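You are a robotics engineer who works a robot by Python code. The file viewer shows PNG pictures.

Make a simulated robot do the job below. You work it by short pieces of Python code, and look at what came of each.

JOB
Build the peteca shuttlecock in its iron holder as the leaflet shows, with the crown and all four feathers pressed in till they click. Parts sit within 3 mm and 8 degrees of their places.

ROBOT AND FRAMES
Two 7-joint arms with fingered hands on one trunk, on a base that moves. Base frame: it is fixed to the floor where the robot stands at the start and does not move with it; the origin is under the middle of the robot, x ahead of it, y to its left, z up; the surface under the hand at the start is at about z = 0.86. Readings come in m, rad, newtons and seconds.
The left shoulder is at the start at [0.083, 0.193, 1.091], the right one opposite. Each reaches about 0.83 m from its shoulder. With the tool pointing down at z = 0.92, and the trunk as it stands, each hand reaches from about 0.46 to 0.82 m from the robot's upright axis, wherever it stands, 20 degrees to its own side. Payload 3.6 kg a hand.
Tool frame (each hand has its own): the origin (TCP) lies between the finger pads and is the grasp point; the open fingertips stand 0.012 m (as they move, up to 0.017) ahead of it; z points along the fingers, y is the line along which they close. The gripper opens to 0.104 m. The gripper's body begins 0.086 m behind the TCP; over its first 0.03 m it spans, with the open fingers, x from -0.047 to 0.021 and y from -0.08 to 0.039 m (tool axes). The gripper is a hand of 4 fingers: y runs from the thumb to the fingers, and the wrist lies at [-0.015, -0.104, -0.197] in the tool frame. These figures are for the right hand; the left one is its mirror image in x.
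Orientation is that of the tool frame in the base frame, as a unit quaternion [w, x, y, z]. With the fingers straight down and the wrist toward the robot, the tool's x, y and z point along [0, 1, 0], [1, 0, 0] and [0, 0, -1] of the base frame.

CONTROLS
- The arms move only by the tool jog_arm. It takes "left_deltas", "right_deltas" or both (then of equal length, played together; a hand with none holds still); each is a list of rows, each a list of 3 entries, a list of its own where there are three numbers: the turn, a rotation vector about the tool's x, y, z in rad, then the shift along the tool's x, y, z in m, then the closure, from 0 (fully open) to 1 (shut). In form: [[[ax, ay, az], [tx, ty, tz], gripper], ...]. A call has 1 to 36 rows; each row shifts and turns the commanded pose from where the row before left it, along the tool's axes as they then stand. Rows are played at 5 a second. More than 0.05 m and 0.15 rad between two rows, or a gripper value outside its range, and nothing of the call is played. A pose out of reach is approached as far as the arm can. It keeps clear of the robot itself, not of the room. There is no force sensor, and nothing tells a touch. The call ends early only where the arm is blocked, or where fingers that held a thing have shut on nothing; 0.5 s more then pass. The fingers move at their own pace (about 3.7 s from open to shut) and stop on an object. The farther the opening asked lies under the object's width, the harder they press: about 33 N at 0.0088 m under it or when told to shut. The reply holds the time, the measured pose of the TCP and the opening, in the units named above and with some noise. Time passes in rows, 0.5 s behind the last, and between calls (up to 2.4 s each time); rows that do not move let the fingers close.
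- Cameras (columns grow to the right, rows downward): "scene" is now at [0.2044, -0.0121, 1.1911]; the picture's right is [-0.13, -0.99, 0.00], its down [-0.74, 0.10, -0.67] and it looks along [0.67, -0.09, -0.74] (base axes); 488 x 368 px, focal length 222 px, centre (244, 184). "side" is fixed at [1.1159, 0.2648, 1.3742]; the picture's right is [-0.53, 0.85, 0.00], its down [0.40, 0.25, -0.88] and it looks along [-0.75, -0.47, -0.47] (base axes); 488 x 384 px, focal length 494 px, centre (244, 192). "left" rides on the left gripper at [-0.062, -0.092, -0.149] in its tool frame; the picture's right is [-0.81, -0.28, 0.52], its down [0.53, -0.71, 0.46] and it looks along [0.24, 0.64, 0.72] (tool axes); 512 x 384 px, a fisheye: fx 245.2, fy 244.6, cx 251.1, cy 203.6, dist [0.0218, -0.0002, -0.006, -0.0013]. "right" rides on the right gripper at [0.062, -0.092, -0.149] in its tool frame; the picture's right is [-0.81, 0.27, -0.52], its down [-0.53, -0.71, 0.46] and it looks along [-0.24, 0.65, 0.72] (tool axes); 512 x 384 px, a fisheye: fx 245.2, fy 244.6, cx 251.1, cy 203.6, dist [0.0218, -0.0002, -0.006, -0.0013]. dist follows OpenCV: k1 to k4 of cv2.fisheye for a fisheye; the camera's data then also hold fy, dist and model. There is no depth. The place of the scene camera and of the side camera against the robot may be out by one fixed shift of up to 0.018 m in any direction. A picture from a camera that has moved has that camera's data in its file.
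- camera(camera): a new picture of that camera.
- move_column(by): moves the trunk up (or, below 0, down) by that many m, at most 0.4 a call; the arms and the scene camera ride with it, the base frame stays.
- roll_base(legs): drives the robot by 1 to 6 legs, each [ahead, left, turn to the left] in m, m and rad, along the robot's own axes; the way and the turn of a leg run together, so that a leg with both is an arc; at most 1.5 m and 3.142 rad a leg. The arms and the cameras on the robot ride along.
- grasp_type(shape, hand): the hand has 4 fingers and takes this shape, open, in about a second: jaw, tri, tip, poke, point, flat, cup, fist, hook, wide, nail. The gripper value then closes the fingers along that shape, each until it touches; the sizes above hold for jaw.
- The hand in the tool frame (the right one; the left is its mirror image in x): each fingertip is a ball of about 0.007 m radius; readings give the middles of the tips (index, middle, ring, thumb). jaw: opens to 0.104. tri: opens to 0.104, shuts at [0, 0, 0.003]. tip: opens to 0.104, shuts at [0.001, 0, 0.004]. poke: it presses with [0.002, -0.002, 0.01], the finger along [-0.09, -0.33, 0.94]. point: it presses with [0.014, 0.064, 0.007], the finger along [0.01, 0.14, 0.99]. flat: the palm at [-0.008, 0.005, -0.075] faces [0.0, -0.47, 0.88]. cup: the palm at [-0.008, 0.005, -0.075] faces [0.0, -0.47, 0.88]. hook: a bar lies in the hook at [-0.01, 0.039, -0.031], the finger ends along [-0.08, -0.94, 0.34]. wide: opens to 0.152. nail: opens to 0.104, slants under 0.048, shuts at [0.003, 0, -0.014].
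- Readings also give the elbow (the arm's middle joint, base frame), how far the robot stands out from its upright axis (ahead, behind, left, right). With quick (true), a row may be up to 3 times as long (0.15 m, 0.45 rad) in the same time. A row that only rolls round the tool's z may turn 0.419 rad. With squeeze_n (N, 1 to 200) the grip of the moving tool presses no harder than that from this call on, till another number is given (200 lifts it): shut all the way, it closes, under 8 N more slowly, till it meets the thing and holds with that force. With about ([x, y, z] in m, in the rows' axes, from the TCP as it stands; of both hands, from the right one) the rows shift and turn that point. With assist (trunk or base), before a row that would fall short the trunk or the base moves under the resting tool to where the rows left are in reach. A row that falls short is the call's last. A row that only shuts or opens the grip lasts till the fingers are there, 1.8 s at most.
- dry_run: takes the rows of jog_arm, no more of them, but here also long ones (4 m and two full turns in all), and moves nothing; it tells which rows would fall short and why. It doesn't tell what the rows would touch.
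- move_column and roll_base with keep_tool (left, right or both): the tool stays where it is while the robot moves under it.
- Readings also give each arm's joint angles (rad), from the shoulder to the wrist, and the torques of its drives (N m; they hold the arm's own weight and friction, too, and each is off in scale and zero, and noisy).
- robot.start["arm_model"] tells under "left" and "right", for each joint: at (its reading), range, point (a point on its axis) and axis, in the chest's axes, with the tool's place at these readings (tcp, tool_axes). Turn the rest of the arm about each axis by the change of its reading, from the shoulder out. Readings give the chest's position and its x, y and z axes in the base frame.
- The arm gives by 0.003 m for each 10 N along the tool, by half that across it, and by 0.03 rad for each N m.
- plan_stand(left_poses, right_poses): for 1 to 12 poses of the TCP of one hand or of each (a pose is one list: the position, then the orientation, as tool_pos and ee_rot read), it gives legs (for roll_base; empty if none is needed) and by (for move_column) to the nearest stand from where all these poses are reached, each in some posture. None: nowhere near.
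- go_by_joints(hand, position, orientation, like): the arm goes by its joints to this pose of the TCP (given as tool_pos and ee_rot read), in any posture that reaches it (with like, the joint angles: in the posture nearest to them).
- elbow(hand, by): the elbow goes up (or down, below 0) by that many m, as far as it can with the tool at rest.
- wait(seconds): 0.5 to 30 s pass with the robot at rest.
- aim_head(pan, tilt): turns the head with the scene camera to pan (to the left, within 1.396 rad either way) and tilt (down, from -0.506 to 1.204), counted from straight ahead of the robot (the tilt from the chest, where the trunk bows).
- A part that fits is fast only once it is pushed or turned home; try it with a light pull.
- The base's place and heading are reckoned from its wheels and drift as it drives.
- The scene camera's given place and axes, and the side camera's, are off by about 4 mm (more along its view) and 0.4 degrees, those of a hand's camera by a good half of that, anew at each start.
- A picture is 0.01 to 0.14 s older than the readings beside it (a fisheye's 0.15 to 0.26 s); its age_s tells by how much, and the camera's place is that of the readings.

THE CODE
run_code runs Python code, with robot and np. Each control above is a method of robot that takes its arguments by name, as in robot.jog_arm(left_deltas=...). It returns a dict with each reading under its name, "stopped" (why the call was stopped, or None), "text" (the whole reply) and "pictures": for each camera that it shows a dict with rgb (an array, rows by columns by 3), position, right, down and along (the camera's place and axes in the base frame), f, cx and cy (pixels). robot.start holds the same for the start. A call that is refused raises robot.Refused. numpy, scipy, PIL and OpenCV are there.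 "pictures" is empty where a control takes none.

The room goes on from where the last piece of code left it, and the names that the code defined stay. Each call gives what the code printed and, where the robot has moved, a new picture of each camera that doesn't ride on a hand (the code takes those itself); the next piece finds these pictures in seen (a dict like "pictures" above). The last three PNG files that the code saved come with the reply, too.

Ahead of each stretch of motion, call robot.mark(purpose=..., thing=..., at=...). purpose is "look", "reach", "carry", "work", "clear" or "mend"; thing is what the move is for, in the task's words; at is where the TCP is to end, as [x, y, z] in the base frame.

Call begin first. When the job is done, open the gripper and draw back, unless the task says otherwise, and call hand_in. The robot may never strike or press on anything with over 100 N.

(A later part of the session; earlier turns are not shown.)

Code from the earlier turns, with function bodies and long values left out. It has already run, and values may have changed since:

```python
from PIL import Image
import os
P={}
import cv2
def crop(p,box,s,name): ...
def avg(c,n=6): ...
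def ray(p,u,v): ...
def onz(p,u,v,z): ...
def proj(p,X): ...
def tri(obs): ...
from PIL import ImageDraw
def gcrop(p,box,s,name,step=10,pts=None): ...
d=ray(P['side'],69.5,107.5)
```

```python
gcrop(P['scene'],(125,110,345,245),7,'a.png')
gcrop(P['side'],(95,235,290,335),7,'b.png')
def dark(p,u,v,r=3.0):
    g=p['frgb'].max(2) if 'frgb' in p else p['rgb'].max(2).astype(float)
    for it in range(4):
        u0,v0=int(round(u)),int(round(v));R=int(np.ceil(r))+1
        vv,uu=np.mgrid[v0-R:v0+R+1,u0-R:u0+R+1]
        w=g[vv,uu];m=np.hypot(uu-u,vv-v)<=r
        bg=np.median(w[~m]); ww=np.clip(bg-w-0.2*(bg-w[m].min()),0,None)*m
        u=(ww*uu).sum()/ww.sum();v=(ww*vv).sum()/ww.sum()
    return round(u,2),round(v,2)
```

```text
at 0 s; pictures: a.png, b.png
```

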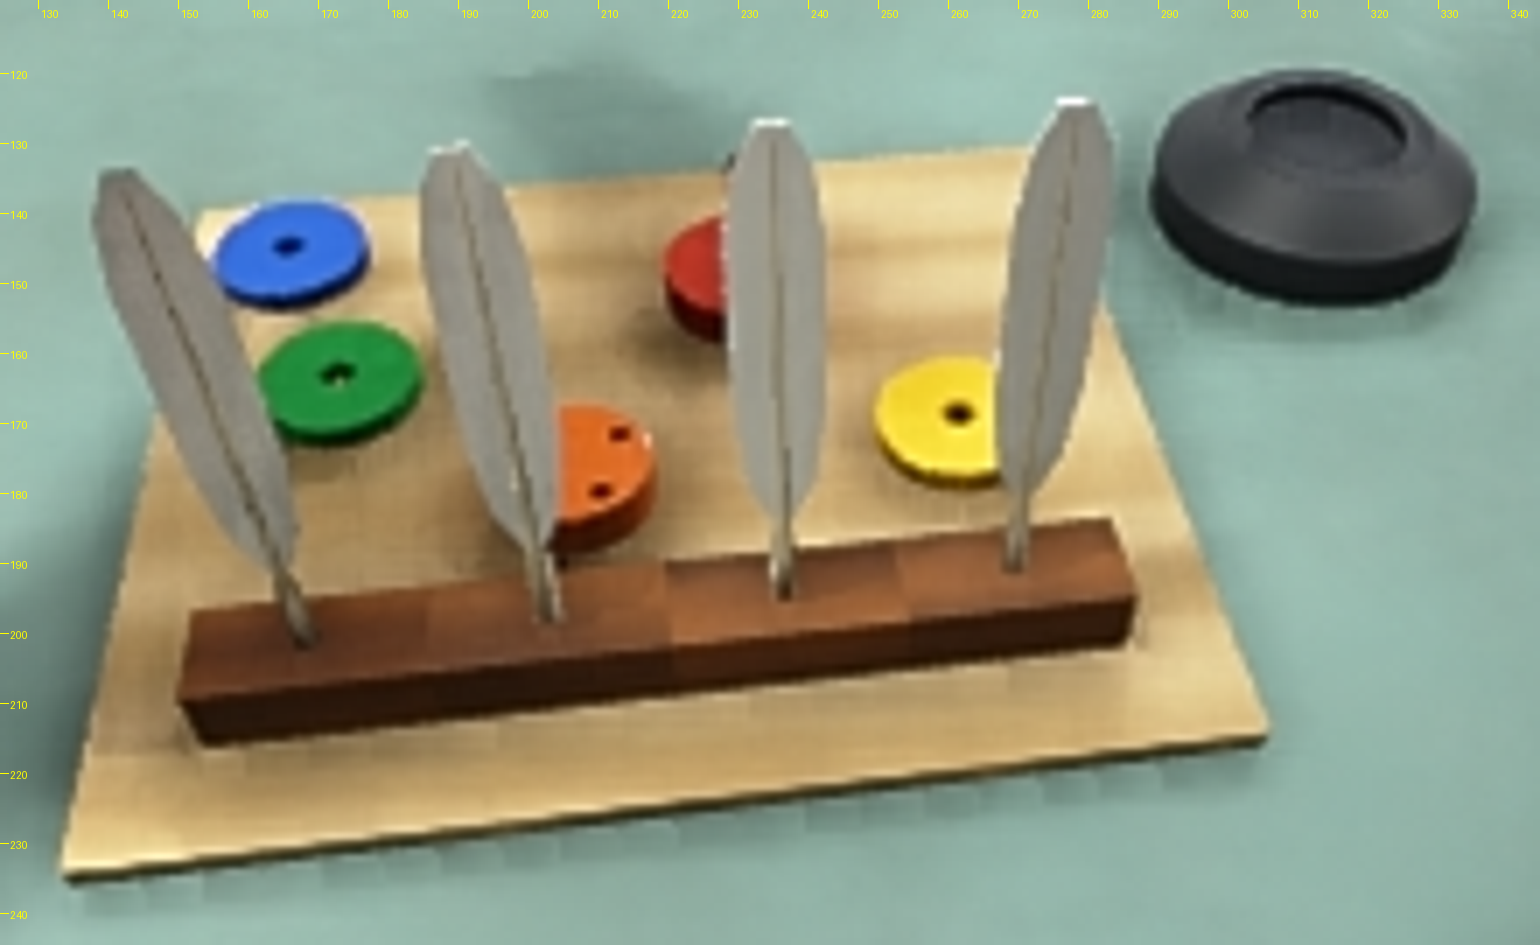

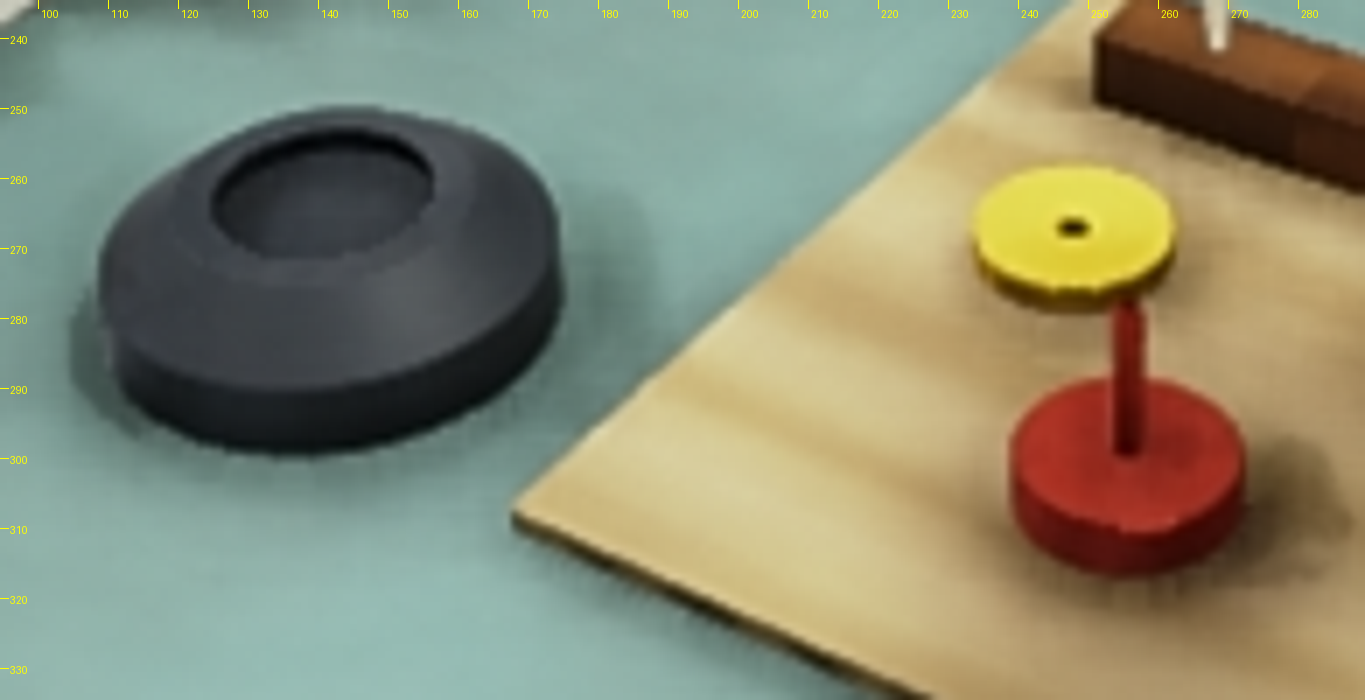

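```python
from scipy.optimize import least_squares
from scipy.spatial.transform import Rotation as Rot, Slerp
def c2p(x,y,box,s): return (x/s+box[0]-.5,y/s+box[1]-.5)
S=lambda x,y:c2p(x,y,(220,160),6); L=lambda x,y:c2p(x,y,(300,140),6); Rr=lambda x,y:c2p(x,y,(0,100),6); C=lambda x,y:c2p(x,y,(125,110),7); S2=lambda x,y:c2p(x,y,(95,235),7)
D=lambda c,uv,r=3.0:dark(P[c],*uv,r)
obs={
'blue':{'side':D('side',S(698,1173),4.5),'left':L(194,823),'right':Rr(522,160),'scene':D('scene',C(288,245))},
'green':{'side':D('side',S(723,968),4.5),'left':D('left',L(346,974),4),'right':D('right',Rr(436,302)),'scene':C(338,374)},
'yellow':{'side':D('side',S(169,645)),'left':D('left',L(951,747),4),'right':Rr(817,718),'scene':D('scene',C(958,412))},
'cA':{'side':D('side',S(494,733)),'left':D('left',L(677,954)),'right':D('right',Rr(538,528)),'scene':D('scene',C(620,433),2.3)},
'cB':{'side':D('side',S(559,772),2.6),'left':D('left',L(600,978)),'right':D('right',Rr(495,476),2.3)},
'cC':{'side':D('side',S(614,735)),'left':D('left',L(618,1056))},
'cD':{'side':D('side',S(548,696),2.3),'left':D('left',L(696,1032)),'scene':D('scene',C(600,490),2.3)},
'bFR':{'side':S2(511,512),'left':L(812,292),'right':Rr(1178,510)},
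'bFL':{'left':L(57,789),'right':Rr(521,76),'scene':C(199,211)},
'bNL':{'side':S(1126,731),'scene':C(60,875)},
'bNR':{'side':S(198,424),'right':Rr(800,1181),'scene':C(1271,733)},
'rNLt':{'side':S(994,689),'right':Rr(96,520),'scene':C(177,698)},
'rFLt':{'side':S(958,742),'left':L(405,1326),'scene':C(191,610)},
'rFRt':{'side':S(187,482),'left':L(1146,838),'right':Rr(806,921),'scene':C(1112,517)},
'rNRt':{'side':S(229,438),'scene':C(1139,594)},
'f1b':{'side':S(293,488),'left':L(1102,943),'right':Rr(690,908),'scene':C(1014,567)},
'f2b':{'side':S(473,545),'left':L(919,1079),'right':Rr(500,778),'scene':C(782,594)},
'f3b':{'side':S(665,610),'right':Rr(333,657),'scene':C(549,618)},
'f4b':{'side':S(873,678),'right':Rr(189,536),'scene':C(306,641)},
'f1t':{'side':S(303,60),'right':Rr(699,665),'scene':C(1073,101)},
'f2t':{'side':S(499,111),'right':Rr(455,488),'scene':C(771,122)},
'f3t':{'side':S(711,164),'right':Rr(244,328),'scene':C(449,147)},
'f4t':{'side':S(932,222),'right':Rr(75,190),'scene':C(117,170)},
'pin':{'side':S(216,708),'left':L(673,605),'right':Rr(810,362)},
}
cams=['side','scene','left','right']
def adj(p,d):
    q=dict(p);R=Rot.from_rotvec(d[3:6]).as_matrix()
    q['position']=p['position']+d[:3]
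    for k in('right','down','along'):q[k]=R@p[k]
    return q
names=list(obs)
X0=np.array([tri([(P[c],*uv) for c,uv in obs[n].items()])[0] for n in names])
def res(x):
    r=[];Q={c:adj(P[c],x[6*i:6*i+6]) for i,c in enumerate(cams)}
    X=x[24:].reshape(-1,3)
    for n,Xi in zip(names,X):
        for c,uv in obs[n].items(): r+=list((proj(Q[c],Xi)[0]-uv)/(.3 if n[0] in 'cgy' or n=='blue' else .6))
    for i,c in enumerate(cams):
        r+=list(x[6*i:6*i+3]/(.011 if i<2 else .0018))+list(x[6*i+3:6*i+6]/(.006 if i<2 else .004))
    return np.array(r)
so=least_squares(res,np.r_[np.zeros(24),X0.ravel()],x_scale=.001)
print(so.cost,len(so.fun)); print(so.x[:24].reshape(4,6))
W={n:X for n,X in zip(names,so.x[24:].reshape(-1,3))}
Q={c:adj(P[c],so.x[6*i:6*i+6]) for i,c in enumerate(cams)}
for n in names: print(n,W[n],{c:np.round(proj(Q[c],W[n])[0]-uv,1).tolist() for c,uv in obs[n].items()})
```

```text
18.622217037920947 176
[[-0.0136  0.003   0.0102 -0.0073  0.0002 -0.0002]
 [-0.0044  0.0043  0.009  -0.0054  0.0037  0.0004]
 [ 0.0018  0.0001 -0.0021  0.0026 -0.0044 -0.0017]
 [-0.0013 -0.0003  0.0016  0.0045  0.0017  0.0023]]
blue [0.6277 0.1149 0.8805] {'side': [0.1, -0.0], 'left': [-0.1, 0.0], 'right': [0.1, 0.0], 'scene': [0.1, -0.0]}
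green [0.5633 0.0943 0.8803] {'side': [-0.1, 0.0], 'left': [0.0, -0.1], 'right': [-0.2, 0.0], 'scene': [-0.1, 0.0]}
yellow [ 0.5221 -0.0885  0.8807] {'side': [0.0, -0.0], 'left': [0.1, -0.1], 'right': [-0.0, -0.0], 'scene': [-0.1, 0.1]}
cA [0.5188 0.0105 0.888 ] {'side': [-0.2, 0.0], 'left': [0.1, -0.1], 'right': [-0.3, -0.1], 'scene': [-0.1, 0.1]}
cB [0.5245 0.0323 0.8879] {'side': [0.0, -0.0], 'left': [-0.0, -0.1], 'right': [-0.1, 0.0]}
cC [0.5029 0.0382 0.8878] {'side': [0.0, 0.0], 'left': [0.0, -0.0]}
cD [0.497  0.0165 0.8882] {'side': [-0.1, -0.0], 'left': [0.0, 0.0], 'scene': [-0.1, 0.0]}
bFR [ 0.6648 -0.1466  0.8718] {'side': [-0.1, -0.1], 'left': [-0.1, 0.3], 'right': [0.2, -0.1]}
bFL [0.6634 0.1509 0.8721] {'left': [-0.1, -0.0], 'right': [-0.1, 0.2], 'scene': [0.1, -0.2]}
bNL [0.4059 0.1489 0.8697] {'side': [-0.3, 0.0], 'scene': [-0.2, 0.0]}
bNR [ 0.4073 -0.1487  0.8723] {'side': [-0.2, 0.2], 'right': [-0.4, 0.1], 'scene': [0.2, -0.3]}
rNLt [0.4368 0.1191 0.8926] {'side': [-0.0, -0.1], 'right': [0.0, -0.2], 'scene': [0.1, 0.2]}
rFLt [0.4644 0.1191 0.8932] {'side': [0.5, 0.0], 'left': [0.2, -0.1], 'scene': [0.3, -0.1]}
rFRt [ 0.4649 -0.118   0.894 ] {'side': [-0.2, -0.3], 'left': [-0.2, 0.1], 'right': [0.2, 0.1], 'scene': [-0.2, 0.1]}
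rNRt [ 0.4382 -0.1187  0.8943] {'side': [-0.0, -0.0], 'scene': [-0.0, 0.0]}
f1b [ 0.4508 -0.09    0.894 ] {'side': [-0.4, -0.5], 'left': [-1.0, 0.2], 'right': [-0.1, -0.1], 'scene': [0.6, 0.2]}
f2b [ 0.451  -0.029   0.8939] {'side': [0.2, 0.2], 'left': [0.1, 0.3], 'right': [0.2, 0.1], 'scene': [0.2, -0.4]}
f3b [0.4503 0.0303 0.8934] {'side': [0.2, -0.0], 'right': [0.2, 0.1], 'scene': [-0.0, -0.1]}
f4b [0.4506 0.0902 0.8935] {'side': [-0.0, 0.0], 'right': [0.0, 0.2], 'scene': [-0.1, -0.1]}
f1t [ 0.4497 -0.0872  1.034 ] {'side': [1.1, 0.2], 'right': [0.7, 0.2], 'scene': [-0.0, -0.2]}
f2t [ 0.4502 -0.0291  1.0336] {'side': [0.0, 0.0], 'right': [0.1, 0.2], 'scene': [-0.2, -0.2]}
f3t [0.4499 0.0303 1.0331] {'side': [-0.4, 0.2], 'right': [-0.3, -0.0], 'scene': [-0.1, -0.1]}
f4t [0.4495 0.0893 1.033 ] {'side': [-0.0, -0.1], 'right': [0.1, -0.2], 'scene': [0.0, 0.3]}
pin [ 0.5929 -0.0316  0.928 ] {'side': [0.1, 0.2], 'left': [0.3, 0.5], 'right': [0.4, -0.4]}
at 0 s; pictures: none, as the robot has not moved
```

```python
AM=robot.start['arm_model']
ST=dict(robot.start)
def q2R(q): return Rot.from_quat([q[1],q[2],q[3],q[0]]).as_matrix()
def R2q(R): q=Rot.from_matrix(R).as_quat(); return [float(q[3]),float(q[0]),float(q[1]),float(q[2])]
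def rv(v): return cv2.Rodrigues(np.asarray(v,float))[0]
def logR(R): return Rot.from_matrix(R).as_rotvec()
def chest(st=None):
    st=st or ST; return np.array(st['chest position']),np.array(st['chest axes']).T
AMn={h:{k:np.array(v,float) for k,v in AM[h].items()} for h in AM}
def fk(h,q,ch=None,full=False):
    m=AMn[h];R=np.eye(3);t=np.zeros(3);pts=[];axs=[]
    for i in range(7):
        a=m['axis'][i]/np.linalg.norm(m['axis'][i]);p=m['point'][i]
        pts.append(R@p+t);axs.append(R@a)
        Ri=rv(a*(q[i]-m['at'][i])); t=R@(p-Ri@p)+t; R=R@Ri
    cp,cR=ch or chest()
    pos=cR@(R@m['tcp']+t)+cp; Rt=cR@R@m['tool_axes'].T
    if full: return pos,Rt,np.array(pts)@cR.T+cp,np.array(axs)@cR.T
    return pos,Rt
for h in('left','right'):
    o=fk(h,ST[h+'_joint angles'],full=True);print(o[0],o[1],o[2])
CAM={}
for h in('left','right'):
    R=q2R(ST[h+'_ee_rot']);t=np.array(ST[h+'_tool_pos']);p=P[h]
    CAM[h]={'position':R.T@(p['position']-t),**{k:R.T@p[k] for k in('right','down','along')}}
    print(CAM[h])
def camat(h,t,R):
    q={k:v for k,v in P[h].items()};q['position']=t+R@CAM[h]['position']
    for k in('right','down','along'):q[k]=R@CAM[h][k]
    return q
print(onz(Q['right'],1148/3,1012/3,.868),onz(Q['side'],25,281,.868),onz(Q['side'],107,230,.868))
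for uv in [(19,295),(117,98),(487,233),(375,84)]: print(onz(Q['scene'],*uv,.866))
d=ray(Q['side'],69.5,107.5); print(Q['side']['position']+d*(-.39-Q['side']['position'][1])/d[1])
```

```text
[0.582  0.1208 1.1726] [[-0.0001  0.9999  0.0001]
 [ 1.      0.0001 -0.0001]
 [-0.0002  0.0001 -0.9999]] [[0.0828 0.1242 1.0905]
 [0.0828 0.1922 1.0905]
 [0.1679 0.2293 1.1031]
 [0.3713 0.2969 1.154 ]
 [0.4228 0.2547 1.2241]
 [0.4776 0.1358 1.3698]
 [0.5106 0.1358 1.3258]]
[ 0.439  -0.2045  1.1239] [[ 0.0001  1.0001 -0.0018]
 [ 1.     -0.0001 -0.001 ]
 [-0.0011 -0.0018 -1.    ]] [[ 0.0828 -0.125   1.0905]
 [ 0.0828 -0.193   1.0905]
 [ 0.1382 -0.2682  1.0962]
 [ 0.2818 -0.4316  1.1318]
 [ 0.3139 -0.3728  1.2014]
 [ 0.3349 -0.2193  1.3214]
 [ 0.3679 -0.2194  1.2774]]
{'position': array([-0.0619, -0.0916, -0.1485]), 'right': array([-0.8093, -0.2781,  0.5175]), 'down': array([ 0.5345, -0.7137,  0.4525]), 'along': array([0.2435, 0.6428, 0.7263])}
{'position': array([ 0.0621, -0.0921, -0.1494]), 'right': array([-0.8095,  0.2755, -0.5184]), 'down': array([-0.5339, -0.7126,  0.4549]), 'along': array([-0.2441,  0.6452,  0.7241])}
[ 0.5499 -0.8073  0.868 ] [ 0.7348 -0.3959  0.868 ] [ 0.548  -0.3959  0.868 ]
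[0.3314 0.2882 0.866 ]
[0.9011 0.2932 0.866 ]
[ 0.3346 -0.4446  0.866 ]
[ 0.8989 -0.5556  0.866 ]
[ 0.5894 -0.39    1.1294]
at 0 s; pictures: none, as the robot has not moved
```

```python
from scipy.optimize import minimize
from scipy.ndimage import distance_transform_edt, map_coordinates
m=Image.new('L',(512,384),1);d=ImageDraw.Draw(m)
d.polygon([(x/3,y/3) for x,y in [(1536,500),(1380,505),(1310,560),(1230,515),(960,425),(890,455),(755,580),(820,635),(790,760),(630,970),(660,1010),(860,890),(1000,780),(1150,940),(1170,1040),(1240,1152),(1536,1152)]],fill=0)
vis=np.array(m)>0; vis&=(np.hypot(*(np.mgrid[0:384,0:512]-np.array([203.6,251.1])[:,None,None]))<272)
vis=np.pad(vis,400)
sdf=distance_transform_edt(vis)-distance_transform_edt(~vis)
LB=np.array([.735,-.395,.868]);LU=np.array([.589-.735,0,1.129-.868]);LW=np.array([0,-.415,0]);LN=np.cross(LU,LW);LN/=np.linalg.norm(LN);print(LN)
lp=np.array([LB+a*LU+b*LW for a in(.03,.5,.97) for b in(.1,.5,.97)])
def ldist(X):
    X=np.atleast_2d(X)-LB;a=np.clip(X@LU/(LU@LU),0,1);b=np.clip(X@LW/(LW@LW),0,1)
    return np.linalg.norm(X-a[:,None]*LU-b[:,None]*LW,axis=1)
hp=np.array([[0,.06,0],[-.03,.06,0],[0,-.06,0],[0,.05,-.07],[-.015,-.05,-.13],[.062,-.092,-.149]])
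q0=np.array(ST['right_joint angles']);rng_=AMn['right']['range']
def score(q,ch,verbose=False):
    t,R,pts,_=fk('right',q,ch,True);c=camat('right',t,R)
    uv=proj(c,lp);s=map_coordinates(sdf,[uv[:,1]+400,uv[:,0]+400],order=1,mode='nearest')
    dv=c['position']-lp;dd=np.linalg.norm(dv,axis=1);dens=(dv@LN)/dd/dd
    arm=np.array([pts[3]+(pts[5]-pts[3])*a for a in np.linspace(0,1,6)]+[pts[6]])
    H=hp@R.T+t
    cl=min(ldist(arm).min()-.06,ldist(H).min()-.03,H[:,2].min()-.95)
    if verbose: print(np.round(q,2),'tcp',t,'cam',c['position'],'dens',dens.min().round(2),dens.mean().round(2),'vis',s.min().round(),'cl',round(cl,3),'rot',logR(R@q2R(ST['right_ee_rot']).T))
    return -dens.min()-.3*dens.mean()+1e-3*(np.clip(5-s,0,None)**1.3).sum()+300*max(0,.05-cl)**2+.02*((q-q0)**2).sum()
rs=np.random.RandomState(0)
for dz in(0,.15):
    ch=(chest()[0]+[0,0,dz],chest()[1]);out=[]
    for i in range(12):
        o=minimize(score,np.clip(q0+rs.randn(7)*.8,rng_[:,0]+.05,rng_[:,1]-.05),args=(ch,),bounds=list(zip(rng_[:,0]+.08,rng_[:,1]-.08)),method='L-BFGS-B');out.append((o.fun,o.x))
    out.sort(key=lambda a:a[0])
    for f,q in out[:4]: print(dz,round(f,2),end=' ');score(q,ch,True)
```

```text
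[0.8727 0.     0.4882]
0 -0.76 [ 2.56  0.36 -1.58  0.31 -2.62  1.72 -1.77] tcp [ 0.6472 -0.4913  1.1834] cam [ 0.7024 -0.3554  1.2981] dens 0.48 1.34 vis 2.0 cl 0.044 rot [-0.1827 -0.4134 -1.6578]
0 -0.72 [ 2.56  0.29 -1.84  0.3  -2.5   1.69 -1.84] tcp [ 0.6556 -0.4739  1.1876] cam [ 0.7153 -0.3205  1.2747] dens 0.47 1.3 vis 2.0 cl 0.044 rot [-0.3743 -0.4338 -1.5517]
0 -0.69 [ 2.39  0.31 -1.22  0.35 -2.06  1.66 -1.45] tcp [ 0.7283 -0.2838  1.0587] cam [ 0.7385 -0.2796  1.2446] dens 0.46 1.24 vis -14.0 cl 0.047 rot [ 0.6395  0.1505 -1.5586]
0 -0.68 [ 2.33  0.24 -0.67  0.32 -2.61  1.73 -1.52] tcp [ 0.7285 -0.2833  1.0573] cam [ 0.7396 -0.2775  1.243 ] dens 0.46 1.23 vis -13.0 cl 0.047 rot [ 0.6296  0.148  -1.5596]
0.15 -0.95 [ 2.31  0.42 -1.55  0.33 -2.58  1.68 -1.71] tcp [ 0.6516 -0.5118  1.1813] cam [ 0.7289 -0.3852  1.2939] dens 0.59 1.56 vis 5.0 cl 0.046 rot [-0.2734 -0.229  -1.662 ]
0.15 -0.95 [ 2.34  0.42 -1.72  0.32 -2.42  1.66 -1.69] tcp [ 0.6517 -0.5118  1.1812] cam [ 0.7291 -0.3852  1.2937] dens 0.59 1.56 vis 5.0 cl 0.046 rot [-0.2745 -0.2289 -1.662 ]
0.15 -0.95 [ 2.34  0.42 -1.74  0.32 -2.4   1.66 -1.69] tcp [ 0.6516 -0.5119  1.1812] cam [ 0.729  -0.3852  1.2937] dens 0.59 1.56 vis 5.0 cl 0.046 rot [-0.2744 -0.2284 -1.6618]
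0.15 -0.95 [ 2.28  0.42 -1.36  0.34 -2.76  1.7  -1.74] tcp [ 0.6515 -0.5118  1.1814] cam [ 0.7287 -0.3853  1.2941] dens 0.59 1.56 vis 5.0 cl 0.046 rot [-0.2723 -0.2287 -1.6617]
at 0 s; pictures: none, as the robot has not moved
```

```python
def circ(c,r,ang,n=(0,0,1)):
    n=np.array(n,float);n/=np.linalg.norm(n);a=np.cross([0,1,0],n);a/=np.linalg.norm(a);b=np.cross(n,a)
    return np.array(c)+r*(np.cos(ang)[:,None]*a+np.sin(ang)[:,None]*b)
def edges(p,uv,nrm,w=2.0):
    im=p['frgb'];s=np.arange(-w-.5,w+.51,.125)
    pts=uv[:,None,:]+s[None,:,None]*nrm[:,None,:]
    prof=np.stack([map_coordinates(im[...,k],[pts[...,1],pts[...,0]],order=3,mode='nearest') for k in range(3)],-1)
    g=np.linalg.norm(prof[:,8:]-prof[:,:-8],axis=2);sm=s[4:-4]
    i=g.argmax(1);ok=(i>0)&(i<len(sm)-1)
    return uv+sm[i][:,None]*nrm,g.max(1),ok
def cn(p,c,r,ang,n=(0,0,1)):
    uv=proj(p,circ(c,r,ang,n));t=proj(p,circ(c,r,ang+.01,n))-uv;t/=np.linalg.norm(t,axis=1)[:,None]
    return uv,np.stack([t[:,1],-t[:,0]],1)
def fitc(model,x0,views,gmin=8,its=(2.5,1.5,1.2),prior=None,keep=None):
    # model(x)-> list of (centre,r,which[,normal]) which: all/near/far
    x=np.array(x0,float)
    for w in its:
        M=[]
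        for vi,p in enumerate(views):
            for k,cc in enumerate(model(x)):
                c,r,wh=cc[:3];n=cc[3] if len(cc)>3 else (0,0,1)
                d=p['position']-c;a0=np.arctan2(d[1],d[0])
                if wh=='near' and np.hypot(d[0],d[1])/d[2]<.45: continue
                ang={'all':np.linspace(0,2*np.pi,48,endpoint=False),'near':a0+np.linspace(-1.0,1.0,16),'far':a0+np.pi+np.linspace(-1.4,1.4,22)}[wh]
                uv,nr=cn(p,c,r,ang,n);e,g,ok=edges(p,uv,nr,w);ok&=g>gmin
                ok&=(uv[:,0]>2)&(uv[:,1]>2)&(uv[:,0]<p['rgb'].shape[1]-3)&(uv[:,1]<p['rgb'].shape[0]-3)
                if keep: ok&=keep(vi,k,uv)
                if ok.any():M.append((p,k,ang[ok],e[ok],nr[ok]))
        def f(x):
            mm=model(x)
            r=[((proj(p,circ(mm[k][0],mm[k][1],ang,*mm[k][3:]))-e)*nr).sum(1) for p,k,ang,e,nr in M]
            if prior: r.append(prior(x))
            return np.concatenate(r)
        o=least_squares(f,x,loss='cauchy',f_scale=.3,x_scale=.001);x=o.x
    return x,np.median(np.abs(o.fun)),M
V=[Q[c] for c in cams]
cyl=lambda x:[(x[:3],x[3],'all'),(x[:3]-[0,0,x[4]],x[3],'near')]
F={}
W['crown']=np.mean([W['c'+k] for k in 'ABCD'],0)
for n,x0 in dict(blue=[*W['blue'],.023,.007],green=[*W['green'],.023,.007],yellow=[*W['yellow'],.023,.007],crown=[*W['crown'],.022,.016],red=[.593,-.0316,.888,.025,.016]).items():
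    F[n],e,M=fitc(cyl,x0,V);print(n,F[n],e)
print(tri([(Q['side'],*S2(322,194)),(Q['left'],*L(1077,192)),(Q['right'],*Rr(1381,692)),(Q['scene'],*C(1326,130))]))
hold=lambda x:[(x[:3],x[3],'far'),(np.r_[x[:2],x[4]],x[5],'near')]
F['holder'],e,M=fitc(hold,[.622,-.224,.905,.026,.868,.055],V);print(F['holder'],e)
a=np.linspace(0,6.283,40)
pts=np.concatenate([circ(c,r,a) for n in F for c,r,_ in (hold if n=='holder' else cyl)(F[n])])
gcrop(Q['side'],(95,235,370,384),5.5,'a.png',pts=proj(Q['side'],pts))
def rect(p,name,s=3000,a=(0,1),b=(0,1)):
    A,B=np.meshgrid(np.linspace(a[1],a[0],int(.3*s*(a[1]-a[0]))),np.linspace(b[1],b[0],int(.415*s*(b[1]-b[0]))),indexing='ij')
    X=LB+A[...,None]*LU+B[...,None]*LW;uv=proj(p,X.reshape(-1,3)).reshape(*A.shape,2).astype(np.float32)
    Image.fromarray(cv2.remap(p['rgb'],uv[...,0],uv[...,1],cv2.INTER_LANCZOS4)).save(name)
rect(Q['side'],'b.png',4000,b=(0,.45))
```

```text
blue [0.6277 0.1147 0.8798 0.0245 0.007 ] 0.1236470961788433
green [0.5633 0.0945 0.8799 0.0242 0.0075] 0.16788921143527502
yellow [ 0.5218 -0.0885  0.8812  0.0245  0.0002] 0.0835976037409539
crown [0.5108 0.0243 0.8873 0.0224 0.0144] 0.18064235743365958
red [ 0.5925 -0.0317  0.8874  0.0254  0.0131] 0.18264853969970135
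(array([ 0.625, -0.233,  0.899]), [array([0.5, 0.5]), array([ 0.2, -0.2]), array([0.2, 0.1]), array([ 0.1, -0.2])])
[ 0.6223 -0.2266  0.9083  0.0251  0.871   0.0567] 0.3060390660874115
at 0 s; pictures: a.png, b.png
```

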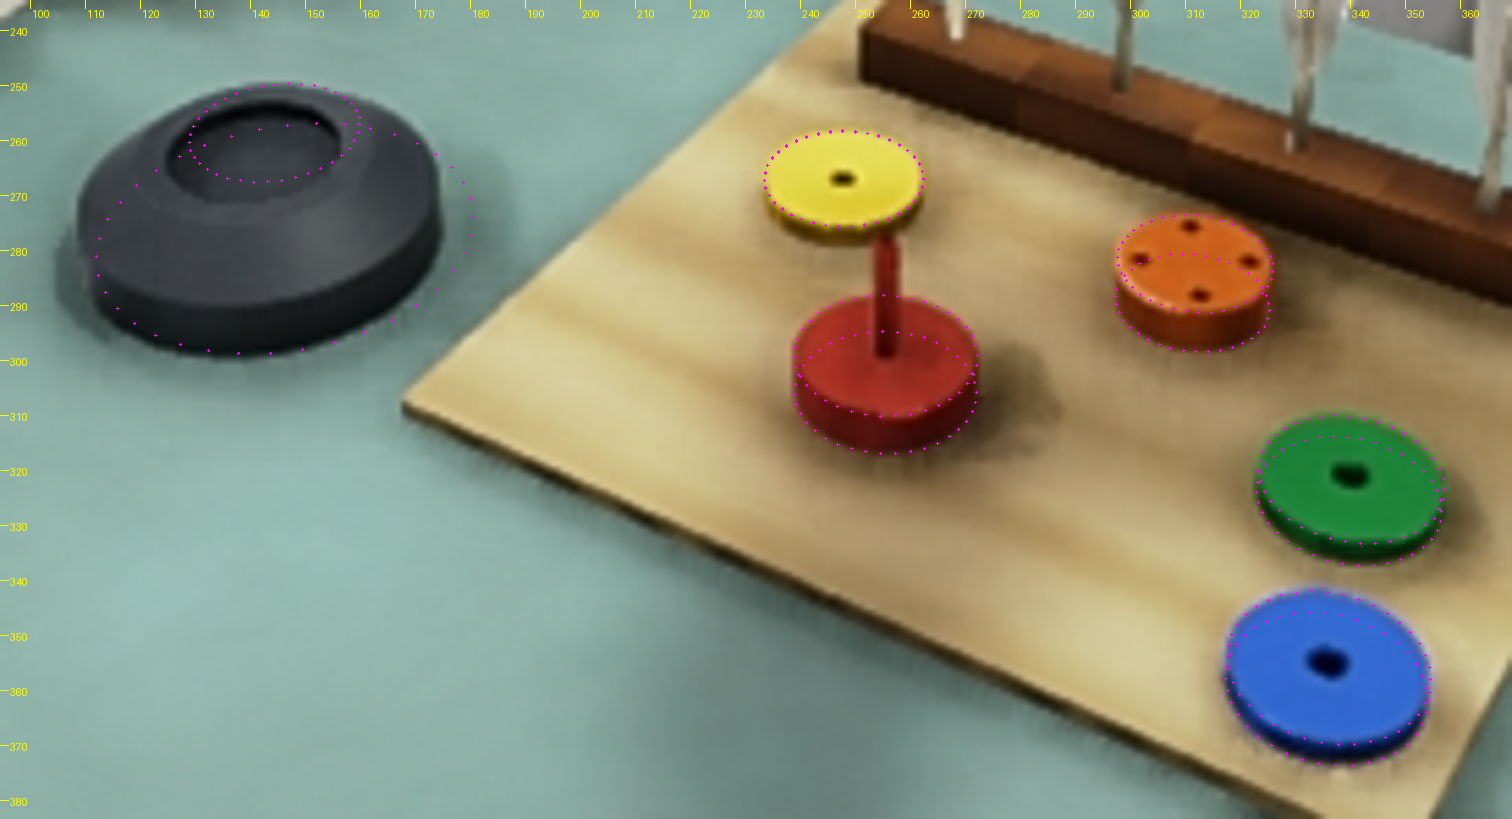

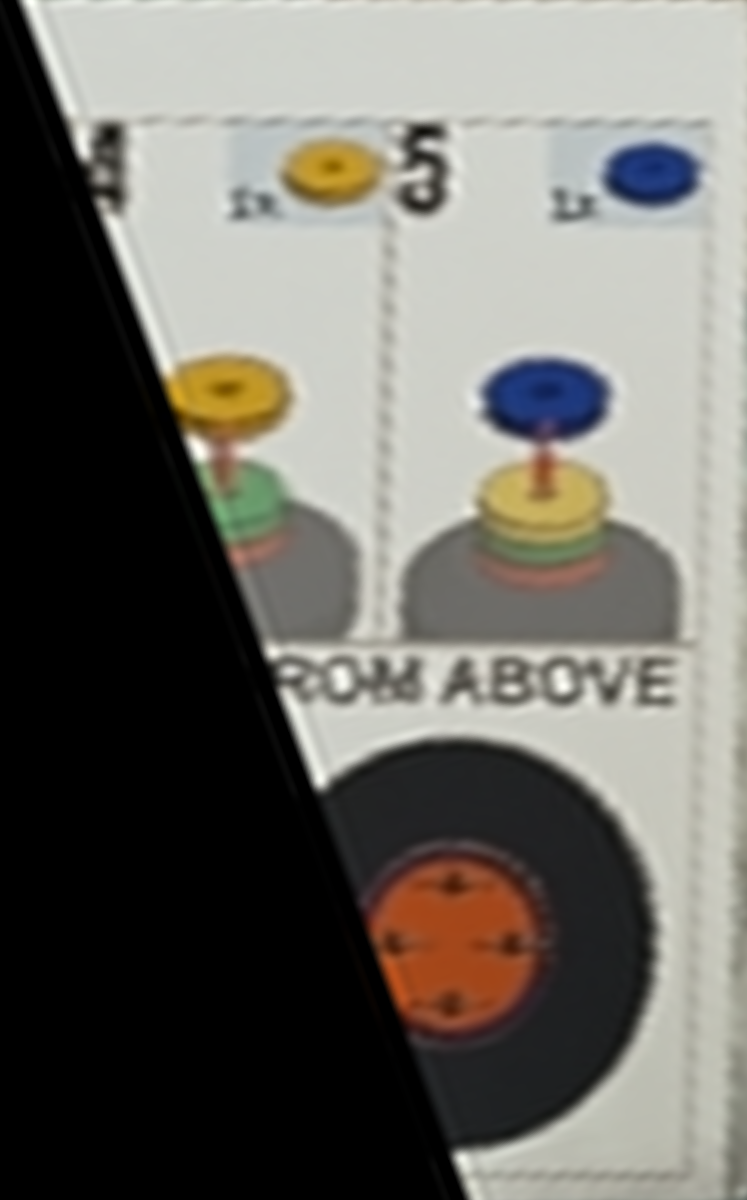

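```python
F['holder'],e,M=fitc(hold,[.625,-.233,.899,.026,.868,.055],V);print(F['holder'],e)
R0=np.array([[0,1,0],[1,0,0],[0,0,-1.]]).T
def ori(yaw,ty=0,tx=0): return rv([0,0,np.radians(yaw)])@R0@rv([0,np.radians(ty),0])@rv([np.radians(tx),0,0])
def ik(h,t,R,q,ch=None,n=60,pull=0.0):
    q=np.array(q,float);lo,hi=AMn[h]['range'].T;mid=(lo+hi)/2;hw=(hi-lo)/2
    for i in range(n):
        p,Rc,pts,axs=fk(h,q,ch,True)
        e=np.r_[t-p,.3*cv2.Rodrigues(R@Rc.T)[0].ravel()]
        if np.linalg.norm(e)<1e-5 and (pull==0 or i>n-8):break
        J=np.r_[np.cross(axs,p-pts).T,.3*axs.T]
        free=np.ones(7)
        for _ in range(2):
            Jf=J*free;Ji=Jf.T@np.linalg.inv(Jf@Jf.T+1e-4*np.eye(6));dq=Ji@e
            if pull and i<n-10: dq+=free*((np.eye(7)-Ji@Jf)@(-pull*((q-mid)/hw)**5))
            b=((q<=lo)&(dq<0))|((q>=hi)&(dq>0))
            if not b.any():break
            free[b]=0
        q=np.clip(q+dq*min(1,.3/(np.abs(dq).max()+1e-9)),lo,hi)
    p,Rc,pts,_=fk(h,q,ch,True)
    return q,np.linalg.norm(t-p)+.3*np.linalg.norm(logR(R@Rc.T)),pts
T={'red':[.593,-.032,.882],'green':[.563,.094,.882],'yellow':[.522,-.088,.882],'blue':[.628,.115,.882],'crown':[.511,.024,.882],'hold':[.625,-.233,.91],'holdF':[.625,-.233,1.1],'f1':[.45,-.09,1.04],'f4':[.45,.09,1.04]}
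for h in('right','left'):
  for n,t in T.items():
    s=''
    for yaw in(-30,0,30,60,90,110,130):
        y=yaw if h=='right' else -yaw
        q,e,pts=ik(h,np.array(t),ori(y),ST[h+'_joint angles'],pull=.3)
        lo,hi=AMn[h]['range'].T;mg=np.minimum(q-lo,hi-q)
        s+=f' |{y}: '+(f'm{mg.min():.2f}j{mg.argmin()+1} ez{pts[3][2]:.2f}' if e<.001 else f'  X{e:.3f}      ')
    print(h,n,s)
```

```text
[ 0.6247 -0.2326  0.8999  0.026   0.8662  0.0543] 0.16592559719090128
right red  |-30: m0.48j6 ez1.14 |0: m0.70j5 ez1.11 |30: m0.59j7 ez1.10 |60:   X0.101       |90:   X0.076       |110:   X0.094       |130:   X0.460      
right green  |-30: m0.32j2 ez1.14 |0: m0.51j2 ez1.13 |30: m0.66j2 ez1.11 |60: m0.04j7 ez1.09 |90:   X0.217       |110:   X0.038       |130:   X0.076      
right yellow  |-30: m0.39j6 ez1.14 |0: m0.40j4 ez1.10 |30: m0.45j4 ez1.08 |60:   X0.043       |90:   X0.154       |110:   X0.227       |130:   X0.422      
right blue  |-30: m0.16j2 ez1.11 |0: m0.38j2 ez1.11 |30: m0.51j2 ez1.10 |60:   X0.105       |90:   X0.446       |110:   X0.074       |130:   X0.123      
right crown  |-30: m0.39j6 ez1.16 |0: m0.55j4 ez1.13 |30: m0.53j4 ez1.10 |60: m0.15j7 ez1.09 |90:   X0.246       |110:   X0.055       |130:   X0.458      
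right hold  |-30: m0.56j6 ez1.11 |0: m0.71j7 ez1.09 |30:   X0.012       |60:   X0.216       |90:   X0.281       |110:   X0.397       |130:   X0.577      
right holdF  |-30: m0.32j6 ez1.20 |0: m0.50j1 ez1.17 |30:   X0.048       |60:   X0.240       |90:   X0.355       |110:   X0.450       |130:   X0.530      
right f1  |-30: m0.17j6 ez1.23 |0: m0.27j4 ez1.18 |30: m0.30j4 ez1.14 |60: m0.03j7 ez1.09 |90:   X0.139       |110:   X0.210       |130:   X0.284      
right f4  |-30: m0.21j6 ez1.26 |0: m0.36j1 ez1.23 |30: m0.51j1 ez1.19 |60: m0.37j7 ez1.15 |90:   X0.184       |110:   X0.252       |130:   X0.279      
left red  |30: m0.36j6 ez1.11 |0: m0.54j6 ez1.07 |-30: m0.75j6 ez1.03 |-60: m0.78j2 ez1.01 |-90: m0.66j6 ez1.03 |-110: m0.47j6 ez1.05 |-130:   X0.007      
left green  |30: m0.35j6 ez1.10 |0: m0.56j6 ez1.06 |-30: m0.62j4 ez1.02 |-60: m0.80j6 ez1.01 |-90: m0.62j6 ez1.02 |-110: m0.45j6 ez1.04 |-130: m0.27j6 ez1.06
left yellow  |30: m0.31j6 ez1.13 |0: m0.46j6 ez1.09 |-30: m0.67j6 ez1.04 |-60: m0.75j2 ez1.02 |-90: m0.68j2 ez1.02 |-110: m0.59j2 ez1.03 |-130: m0.42j6 ez1.05
left blue  |30: m0.42j6 ez1.08 |0: m0.64j6 ez1.04 |-30: m0.81j6 ez1.02 |-60: m0.76j6 ez1.01 |-90: m0.52j6 ez1.04 |-110: m0.28j6 ez1.06 |-130:   X0.027      
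left crown  |30: m0.30j6 ez1.13 |0: m0.45j4 ez1.08 |-30: m0.46j4 ez1.03 |-60: m0.61j4 ez1.01 |-90: m0.71j6 ez1.01 |-110: m0.57j6 ez1.02 |-130: m0.40j6 ez1.04
left hold  |30:   X0.092       |0:   X0.033       |-30: m0.06j2 ez1.08 |-60: m0.00j2 ez1.09 |-90:   X0.088       |-110:   X0.096       |-130:   X0.174      
left holdF  |30:   X0.117       |0:   X0.058       |-30:   X0.024       |-60:   X0.056       |-90:   X0.123       |-110:   X0.129       |-130:   X0.185      
left f1  |30: m0.19j6 ez1.25 |0: m0.33j6 ez1.22 |-30: m0.50j6 ez1.17 |-60: m0.64j6 ez1.13 |-90: m0.62j6 ez1.11 |-110: m0.51j6 ez1.11 |-130: m0.35j6 ez1.12
left f4  |30: m0.16j6 ez1.23 |0: m0.27j4 ez1.18 |-30: m0.30j4 ez1.13 |-60: m0.45j4 ez1.10 |-90: m0.51j6 ez1.09 |-110: m0.38j6 ez1.10 |-130: m0.24j6 ez1.12
at 0 s; pictures: none, as the robot has not moved
```

```python
robot.mark(purpose="look",thing="the floor to the right of the base",at=ST['right_tool_pos'])
r=robot.aim_head(pan=-1.2,tilt=1.1);print(r['text']);ST.update(r)
print(onz(Q['right'],40,353,.08),onz(Q['right'],70,378,.08),onz(Q['side'],127,50,.9))
```

```text
t: 1.7
left_tool_pos: [0.5821, 0.1217, 1.1732]
left_ee_rot: [0.001, 0.707, 0.708, 0.0]
left_grip_width: 0.1037
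left_shape: jaw
left_fingertips: [[-0.0065, 0.0581, 0.0034], [0.0108, 0.0593, 0.0041], [0.0289, 0.0599, 0.0004], [-0.0007, -0.0599, 0.0016]]
left_joint angles: [2.297, 0.408, -0.796, 1.457, 0.998, -2.011, 0.735]
left_joint torques: [24.26, 0.42, 6.07, -0.01, -0.56, 0.51, -0.12]
left_elbow: [0.3736, 0.2977, 1.1532]
right_tool_pos: [0.439, -0.2031, 1.1241]
right_ee_rot: [0.0, 0.707, 0.707, 0.001]
right_grip_width: 0.1039
right_shape: jaw
right_fingertips: [[0.0052, 0.0582, 0.003], [-0.0111, 0.0589, 0.0038], [-0.0281, 0.0587, 0.0002], [-0.0001, -0.0589, 0.0021]]
right_joint angles: [2.253, 0.934, -0.789, 2.128, -1.677, 2.011, -2.096]
right_joint torques: [7.31, 0.04, 3.15, -1.57, -0.46, -0.26, -0.06]
right_elbow: [0.2816, -0.4306, 1.1322]
trunk travel left (down, up): [-0.322, 0.214]
robot x, y, heading: [-0.0037, -0.0035, -0.0]
stands out: [0.659, 0.28, 0.376, 0.507]
chest position: [0.0661, -0.0004, 1.1014]
chest axes: [[0.8372, 0.0, -0.5469], [0.0, 1.0, 0.0], [0.5469, 0.0, 0.8372]]
head pan, tilt: [-1.201, 1.1]
[0.065  0.0895 0.08  ] [ 0.0412 -0.0734  0.08  ] [-0.5879 -1.4221  0.9   ]
at 2 s; pictures: scene, side
```

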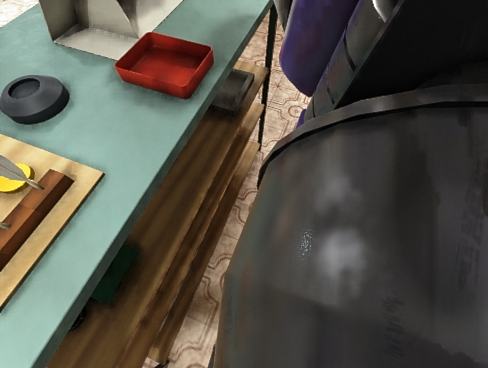

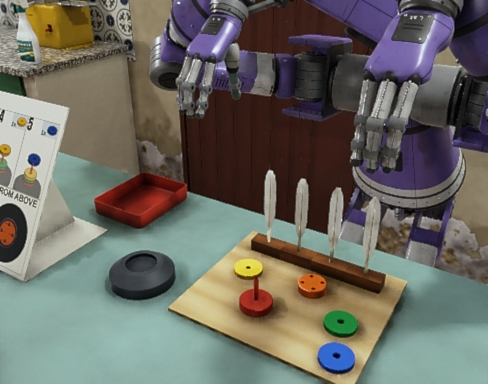

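```python
plan=[('red',T['red'],-90),('green',T['green'],-90),('yellow',T['yellow'],-120),('blue',T['blue'],-50),('crown',T['crown'],-120),('hold',T['hold'],-60),('hold',T['hold'],-90),('holdF',T['holdF'],-45),('holdF',T['holdF'],0),('f1',T['f1'],0),('f4',T['f4'],0)]
c0=chest()
for dy,dz in[(-.2,0),(-.2,.1),(-.16,.08),(-.22,.08)]:
    ch=(c0[0]+[0,dy,dz],c0[1]);print(dy,dz)
    for n,t,y in plan:
        q,e,pts=ik('left',np.array(t),ori(y),ST['left_joint angles'],ch,pull=.3)
        print('  ',n,y,np.round(q,2),round(e,3),pts[3])
ps=robot.plan_stand(left_poses=[list(t)+R2q(ori(y)) for n,t,y in plan]);print(ps['text'])
r=robot.dry_run(left_deltas=[[[0,0,.5],[0,0,.1],0]]);print(r)
```

```text
-0.2 0
   red -90 [ 1.87  0.66 -1.07  1.18  1.82 -1.49 -1.11] 0.0 [0.3378 0.1645 1.0312]
   green -90 [ 1.86  0.9  -1.08  1.14  1.93 -1.59 -1.34] 0.0 [0.2918 0.2207 1.0421]
   yellow -120 [ 1.94  0.63 -1.25  1.35  1.99 -1.6  -1.36] 0.0 [0.3475 0.153  1.0425]
   blue -50 [ 1.74  0.88 -0.86  1.16  1.6  -1.32 -0.73] 0.0 [0.2889 0.2183 1.0225]
   crown -120 [ 1.96  0.85 -1.29  1.34  2.07 -1.69 -1.56] 0.0 [0.3064 0.2089 1.0551]
   hold -60 [ 1.93  0.3  -1.13  1.26  1.36 -1.22 -0.19] 0.0 [0.384  0.0599 1.0361]
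   hold -90 [ 1.99  0.15 -1.09  0.85  1.66 -1.41 -0.94] 0.0 [0.3934 0.0132 1.0539]
   holdF -45 [ 2.33  0.22 -1.12  1.11  1.43 -1.44  0.12] 0.0 [0.386  0.0343 1.1578]
   holdF 0 [ 2.47  0.15 -1.36  1.2   1.21 -1.6   1.01] 0.0 [0.3781 0.0117 1.1936]
   f1 0 [ 2.47  0.83 -1.36  2.26  1.38 -1.69  1.4 ] 0.0 [0.3014 0.2027 1.1688]
   f4 0 [ 2.1   1.36 -0.96  2.21  1.42 -1.59  0.81] 0.0 [0.1708 0.2927 1.1031]
-0.2 0.1
   red -90 [ 1.67  0.61 -1.    1.09  1.71 -1.4  -1.25] 0.0 [0.3292 0.1502 1.0786]
   green -90 [ 1.63  0.83 -0.97  1.06  1.82 -1.5  -1.48] 0.0 [0.2889 0.2063 1.091 ]
   yellow -120 [ 1.74  0.59 -1.23  1.28  1.86 -1.51 -1.49] 0.0 [0.3386 0.1427 1.0897]
   blue -50 [ 1.52  0.8  -0.75  1.08  1.52 -1.2  -0.87] 0.0 [0.283  0.2024 1.0723]
   crown -120 [ 1.73  0.81 -1.23  1.26  1.93 -1.59 -1.69] 0.0 [0.3027 0.1981 1.1041]
   hold -60 [ 1.73  0.28 -1.12  1.22  1.24 -1.09 -0.27] 0.0 [0.3688 0.0544 1.0784]
   hold -90 [ 1.82  0.12 -1.06  0.79  1.57 -1.31 -1.06] 0.0 [0.3831 0.0046 1.1016]
   holdF -45 [ 2.13  0.3  -1.17  1.32  1.32 -1.31  0.19] 0.0 [0.3888 0.0599 1.1951]
   holdF 0 [ 2.29  0.22 -1.43  1.4   1.08 -1.51  1.15] 0.0 [0.3898 0.0334 1.2384]
   f1 0 [ 2.24  0.86 -1.48  2.39  1.08 -1.6   1.5 ] 0.0 [0.3062 0.2108 1.2141]
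   f4 0 [ 1.6   1.46 -0.81  2.34  1.19 -1.34  0.87] 0.0 [0.1398 0.3002 1.1793]
-0.16 0.08
   red -90 [ 1.7   0.57 -1.03  1.16  1.69 -1.38 -1.14] 0.0 [0.3391 0.1784 1.0647]
   green -90 [ 1.65  0.82 -0.99  1.19  1.82 -1.46 -1.33] 0.0 [0.2923 0.2447 1.0748]
   yellow -120 [ 1.78  0.52 -1.23  1.29  1.86 -1.49 -1.39] 0.0 [0.3515 0.1629 1.0759]
   blue -50 [ 1.56  0.8  -0.81  1.21  1.49 -1.18 -0.71] 0.0 [0.2862 0.2422 1.0576]
   crown -120 [ 1.77  0.76 -1.24  1.34  1.94 -1.56 -1.57] 0.0 [0.3135 0.2279 1.0885]
   hold -60 [ 1.8   0.19 -1.16  1.16  1.24 -1.09 -0.21] 0.0 [0.3794 0.0653 1.0746]
   hold -90 [ 1.87  0.02 -1.08  0.7   1.57 -1.3  -1.03] 0.0 [0.3872 0.0121 1.0986]
   holdF -45 [ 2.18  0.18 -1.18  1.21  1.32 -1.32  0.21] 0.0 [0.3939 0.0628 1.1927]
   holdF 0 [ 2.34  0.09 -1.42  1.26  1.1  -1.52  1.14] 0.0 [0.39   0.0321 1.2328]
   f1 0 [ 2.35  0.71 -1.52  2.33  1.16 -1.63  1.6 ] 0.0 [0.333  0.2137 1.2222]
   f4 0 [ 1.91  1.34 -1.04  2.37  1.2  -1.47  1.  ] 0.0 [0.1798 0.3301 1.1621]
-0.22 0.08
   red -90 [ 1.7   0.65 -1.01  1.1   1.75 -1.43 -1.26] 0.0 [0.3271 0.1415 1.071 ]
   green -90 [ 1.68  0.86 -0.99  1.02  1.85 -1.54 -1.5 ] 0.0 [0.2887 0.1922 1.0844]
   yellow -120 [ 1.78  0.64 -1.24  1.3   1.9  -1.54 -1.49] 0.0 [0.3348 0.1365 1.0826]
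   blue -50 [ 1.57  0.83 -0.75  1.04  1.55 -1.25 -0.9 ] 0.0 [0.2838 0.188  1.0644]
   crown -120 [ 1.78  0.85 -1.25  1.26  1.97 -1.63 -1.71] 0.0 [0.2988 0.1872 1.0974]
   hold -60 [ 1.76  0.34 -1.1   1.27  1.28 -1.13 -0.27] 0.0 [0.368  0.0514 1.0673]
   hold -90 [ 1.84  0.18 -1.07  0.86  1.6  -1.34 -1.04] 0.0 [0.3836 0.0044 1.0886]
   holdF -45 [ 2.16  0.34 -1.15  1.32  1.36 -1.34  0.16] 0.0 [0.3855 0.052  1.1855]
   holdF 0 [ 2.32  0.27 -1.41  1.42  1.12 -1.52  1.12] 0.0 [0.3856 0.0286 1.2283]
   f1 0 [ 2.26  0.94 -1.42  2.39  1.15 -1.6   1.42] 0.0 [0.2894 0.2062 1.1982]
   f4 0 [ 1.59  1.51 -0.74  2.29  1.27 -1.33  0.79] 0.0 [0.1276 0.2824 1.1679]
legs: [[0.0, -0.15, 0.0], [0.0, 0.0, -0.524]]
by: -0.1
{'stopped': None, 'text': 'every row is in reach\nleft fingertips at the last pose, as now bent (base frame): [[0.631, 0.088, 1.07], [0.64, 0.103, 1.069], [0.649, 0.117, 1.073], [0.531, 0.15, 1.071]]', 'every row is in reach': '', 'left fingertips at the last pose, as now bent (base frame)': [[0.631, 0.088, 1.07], [0.64, 0.103, 1.069], [0.649, 0.117, 1.073], [0.531, 0.15, 1.071]], 'pictures': {}}
at 2 s; pictures: scene, side
```

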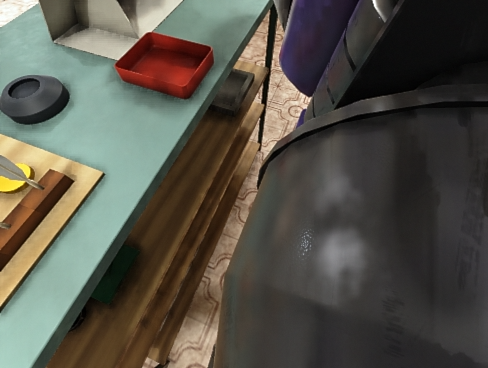

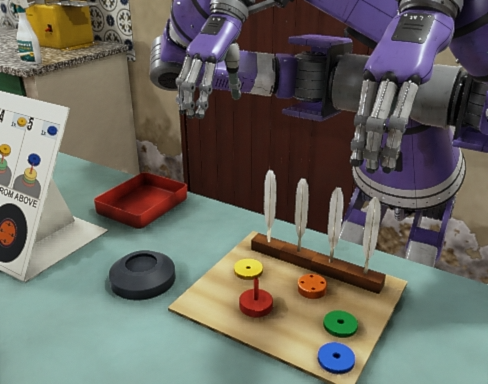

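```python
robot.mark(purpose="reach",thing="the stand in front of the iron holder",at=[.582,-.058,1.263])
r=robot.roll_base(legs=[[0,-.18,0]]);ST.update(r);print(r['stopped'],r['robot x, y, heading'])
if not r['stopped']:
    r=robot.move_column(by=.09);ST.update(r);print(r['stopped'])
    r=robot.aim_head(pan=.1,tilt=.8);ST.update(r)
print(r['text'])
```

```text
None [-0.0049, -0.1855, 0.001]
None
t: 7.5
left_tool_pos: [0.583, -0.0625, 1.2623]
left_ee_rot: [0.0, 0.706, 0.708, -0.002]
left_grip_width: 0.1037
left_shape: jaw
left_fingertips: [[-0.0065, 0.0581, 0.0034], [0.0108, 0.0593, 0.0041], [0.0289, 0.0599, 0.0004], [-0.0007, -0.0599, 0.0016]]
left_joint angles: [2.178, 0.361, -0.752, 1.379, 0.922, -2.007, 0.667]
left_joint torques: [24.91, 0.48, 5.93, 0.47, -0.52, 0.54, -0.13]
left_elbow: [0.3615, 0.0988, 1.2388]
right_tool_pos: [0.4411, -0.3888, 1.2155]
right_ee_rot: [0.0, 0.706, 0.708, 0.001]
right_grip_width: 0.1039
right_shape: jaw
right_fingertips: [[0.0052, 0.0582, 0.003], [-0.0111, 0.0589, 0.0038], [-0.0281, 0.0587, 0.0002], [-0.0001, -0.0589, 0.0021]]
right_joint angles: [2.131, 0.904, -0.785, 2.079, -1.726, 2.011, -2.136]
right_joint torques: [7.69, 0.04, 3.17, -1.24, -0.46, -0.3, -0.05]
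right_elbow: [0.2748, -0.6107, 1.2188]
trunk travel left (down, up): [-0.412, 0.124]
robot x, y, heading: [-0.0049, -0.1859, 0.001]
stands out: [0.659, 0.26, 0.362, 0.502]
chest position: [0.0504, -0.186, 1.19]
chest axes: [[0.8895, 0.0016, -0.457], [-0.0018, 1.0, 0.0], [0.457, 0.0008, 0.8895]]
head pan, tilt: [0.099, 0.799]
at 8 s; pictures: scene, side
```

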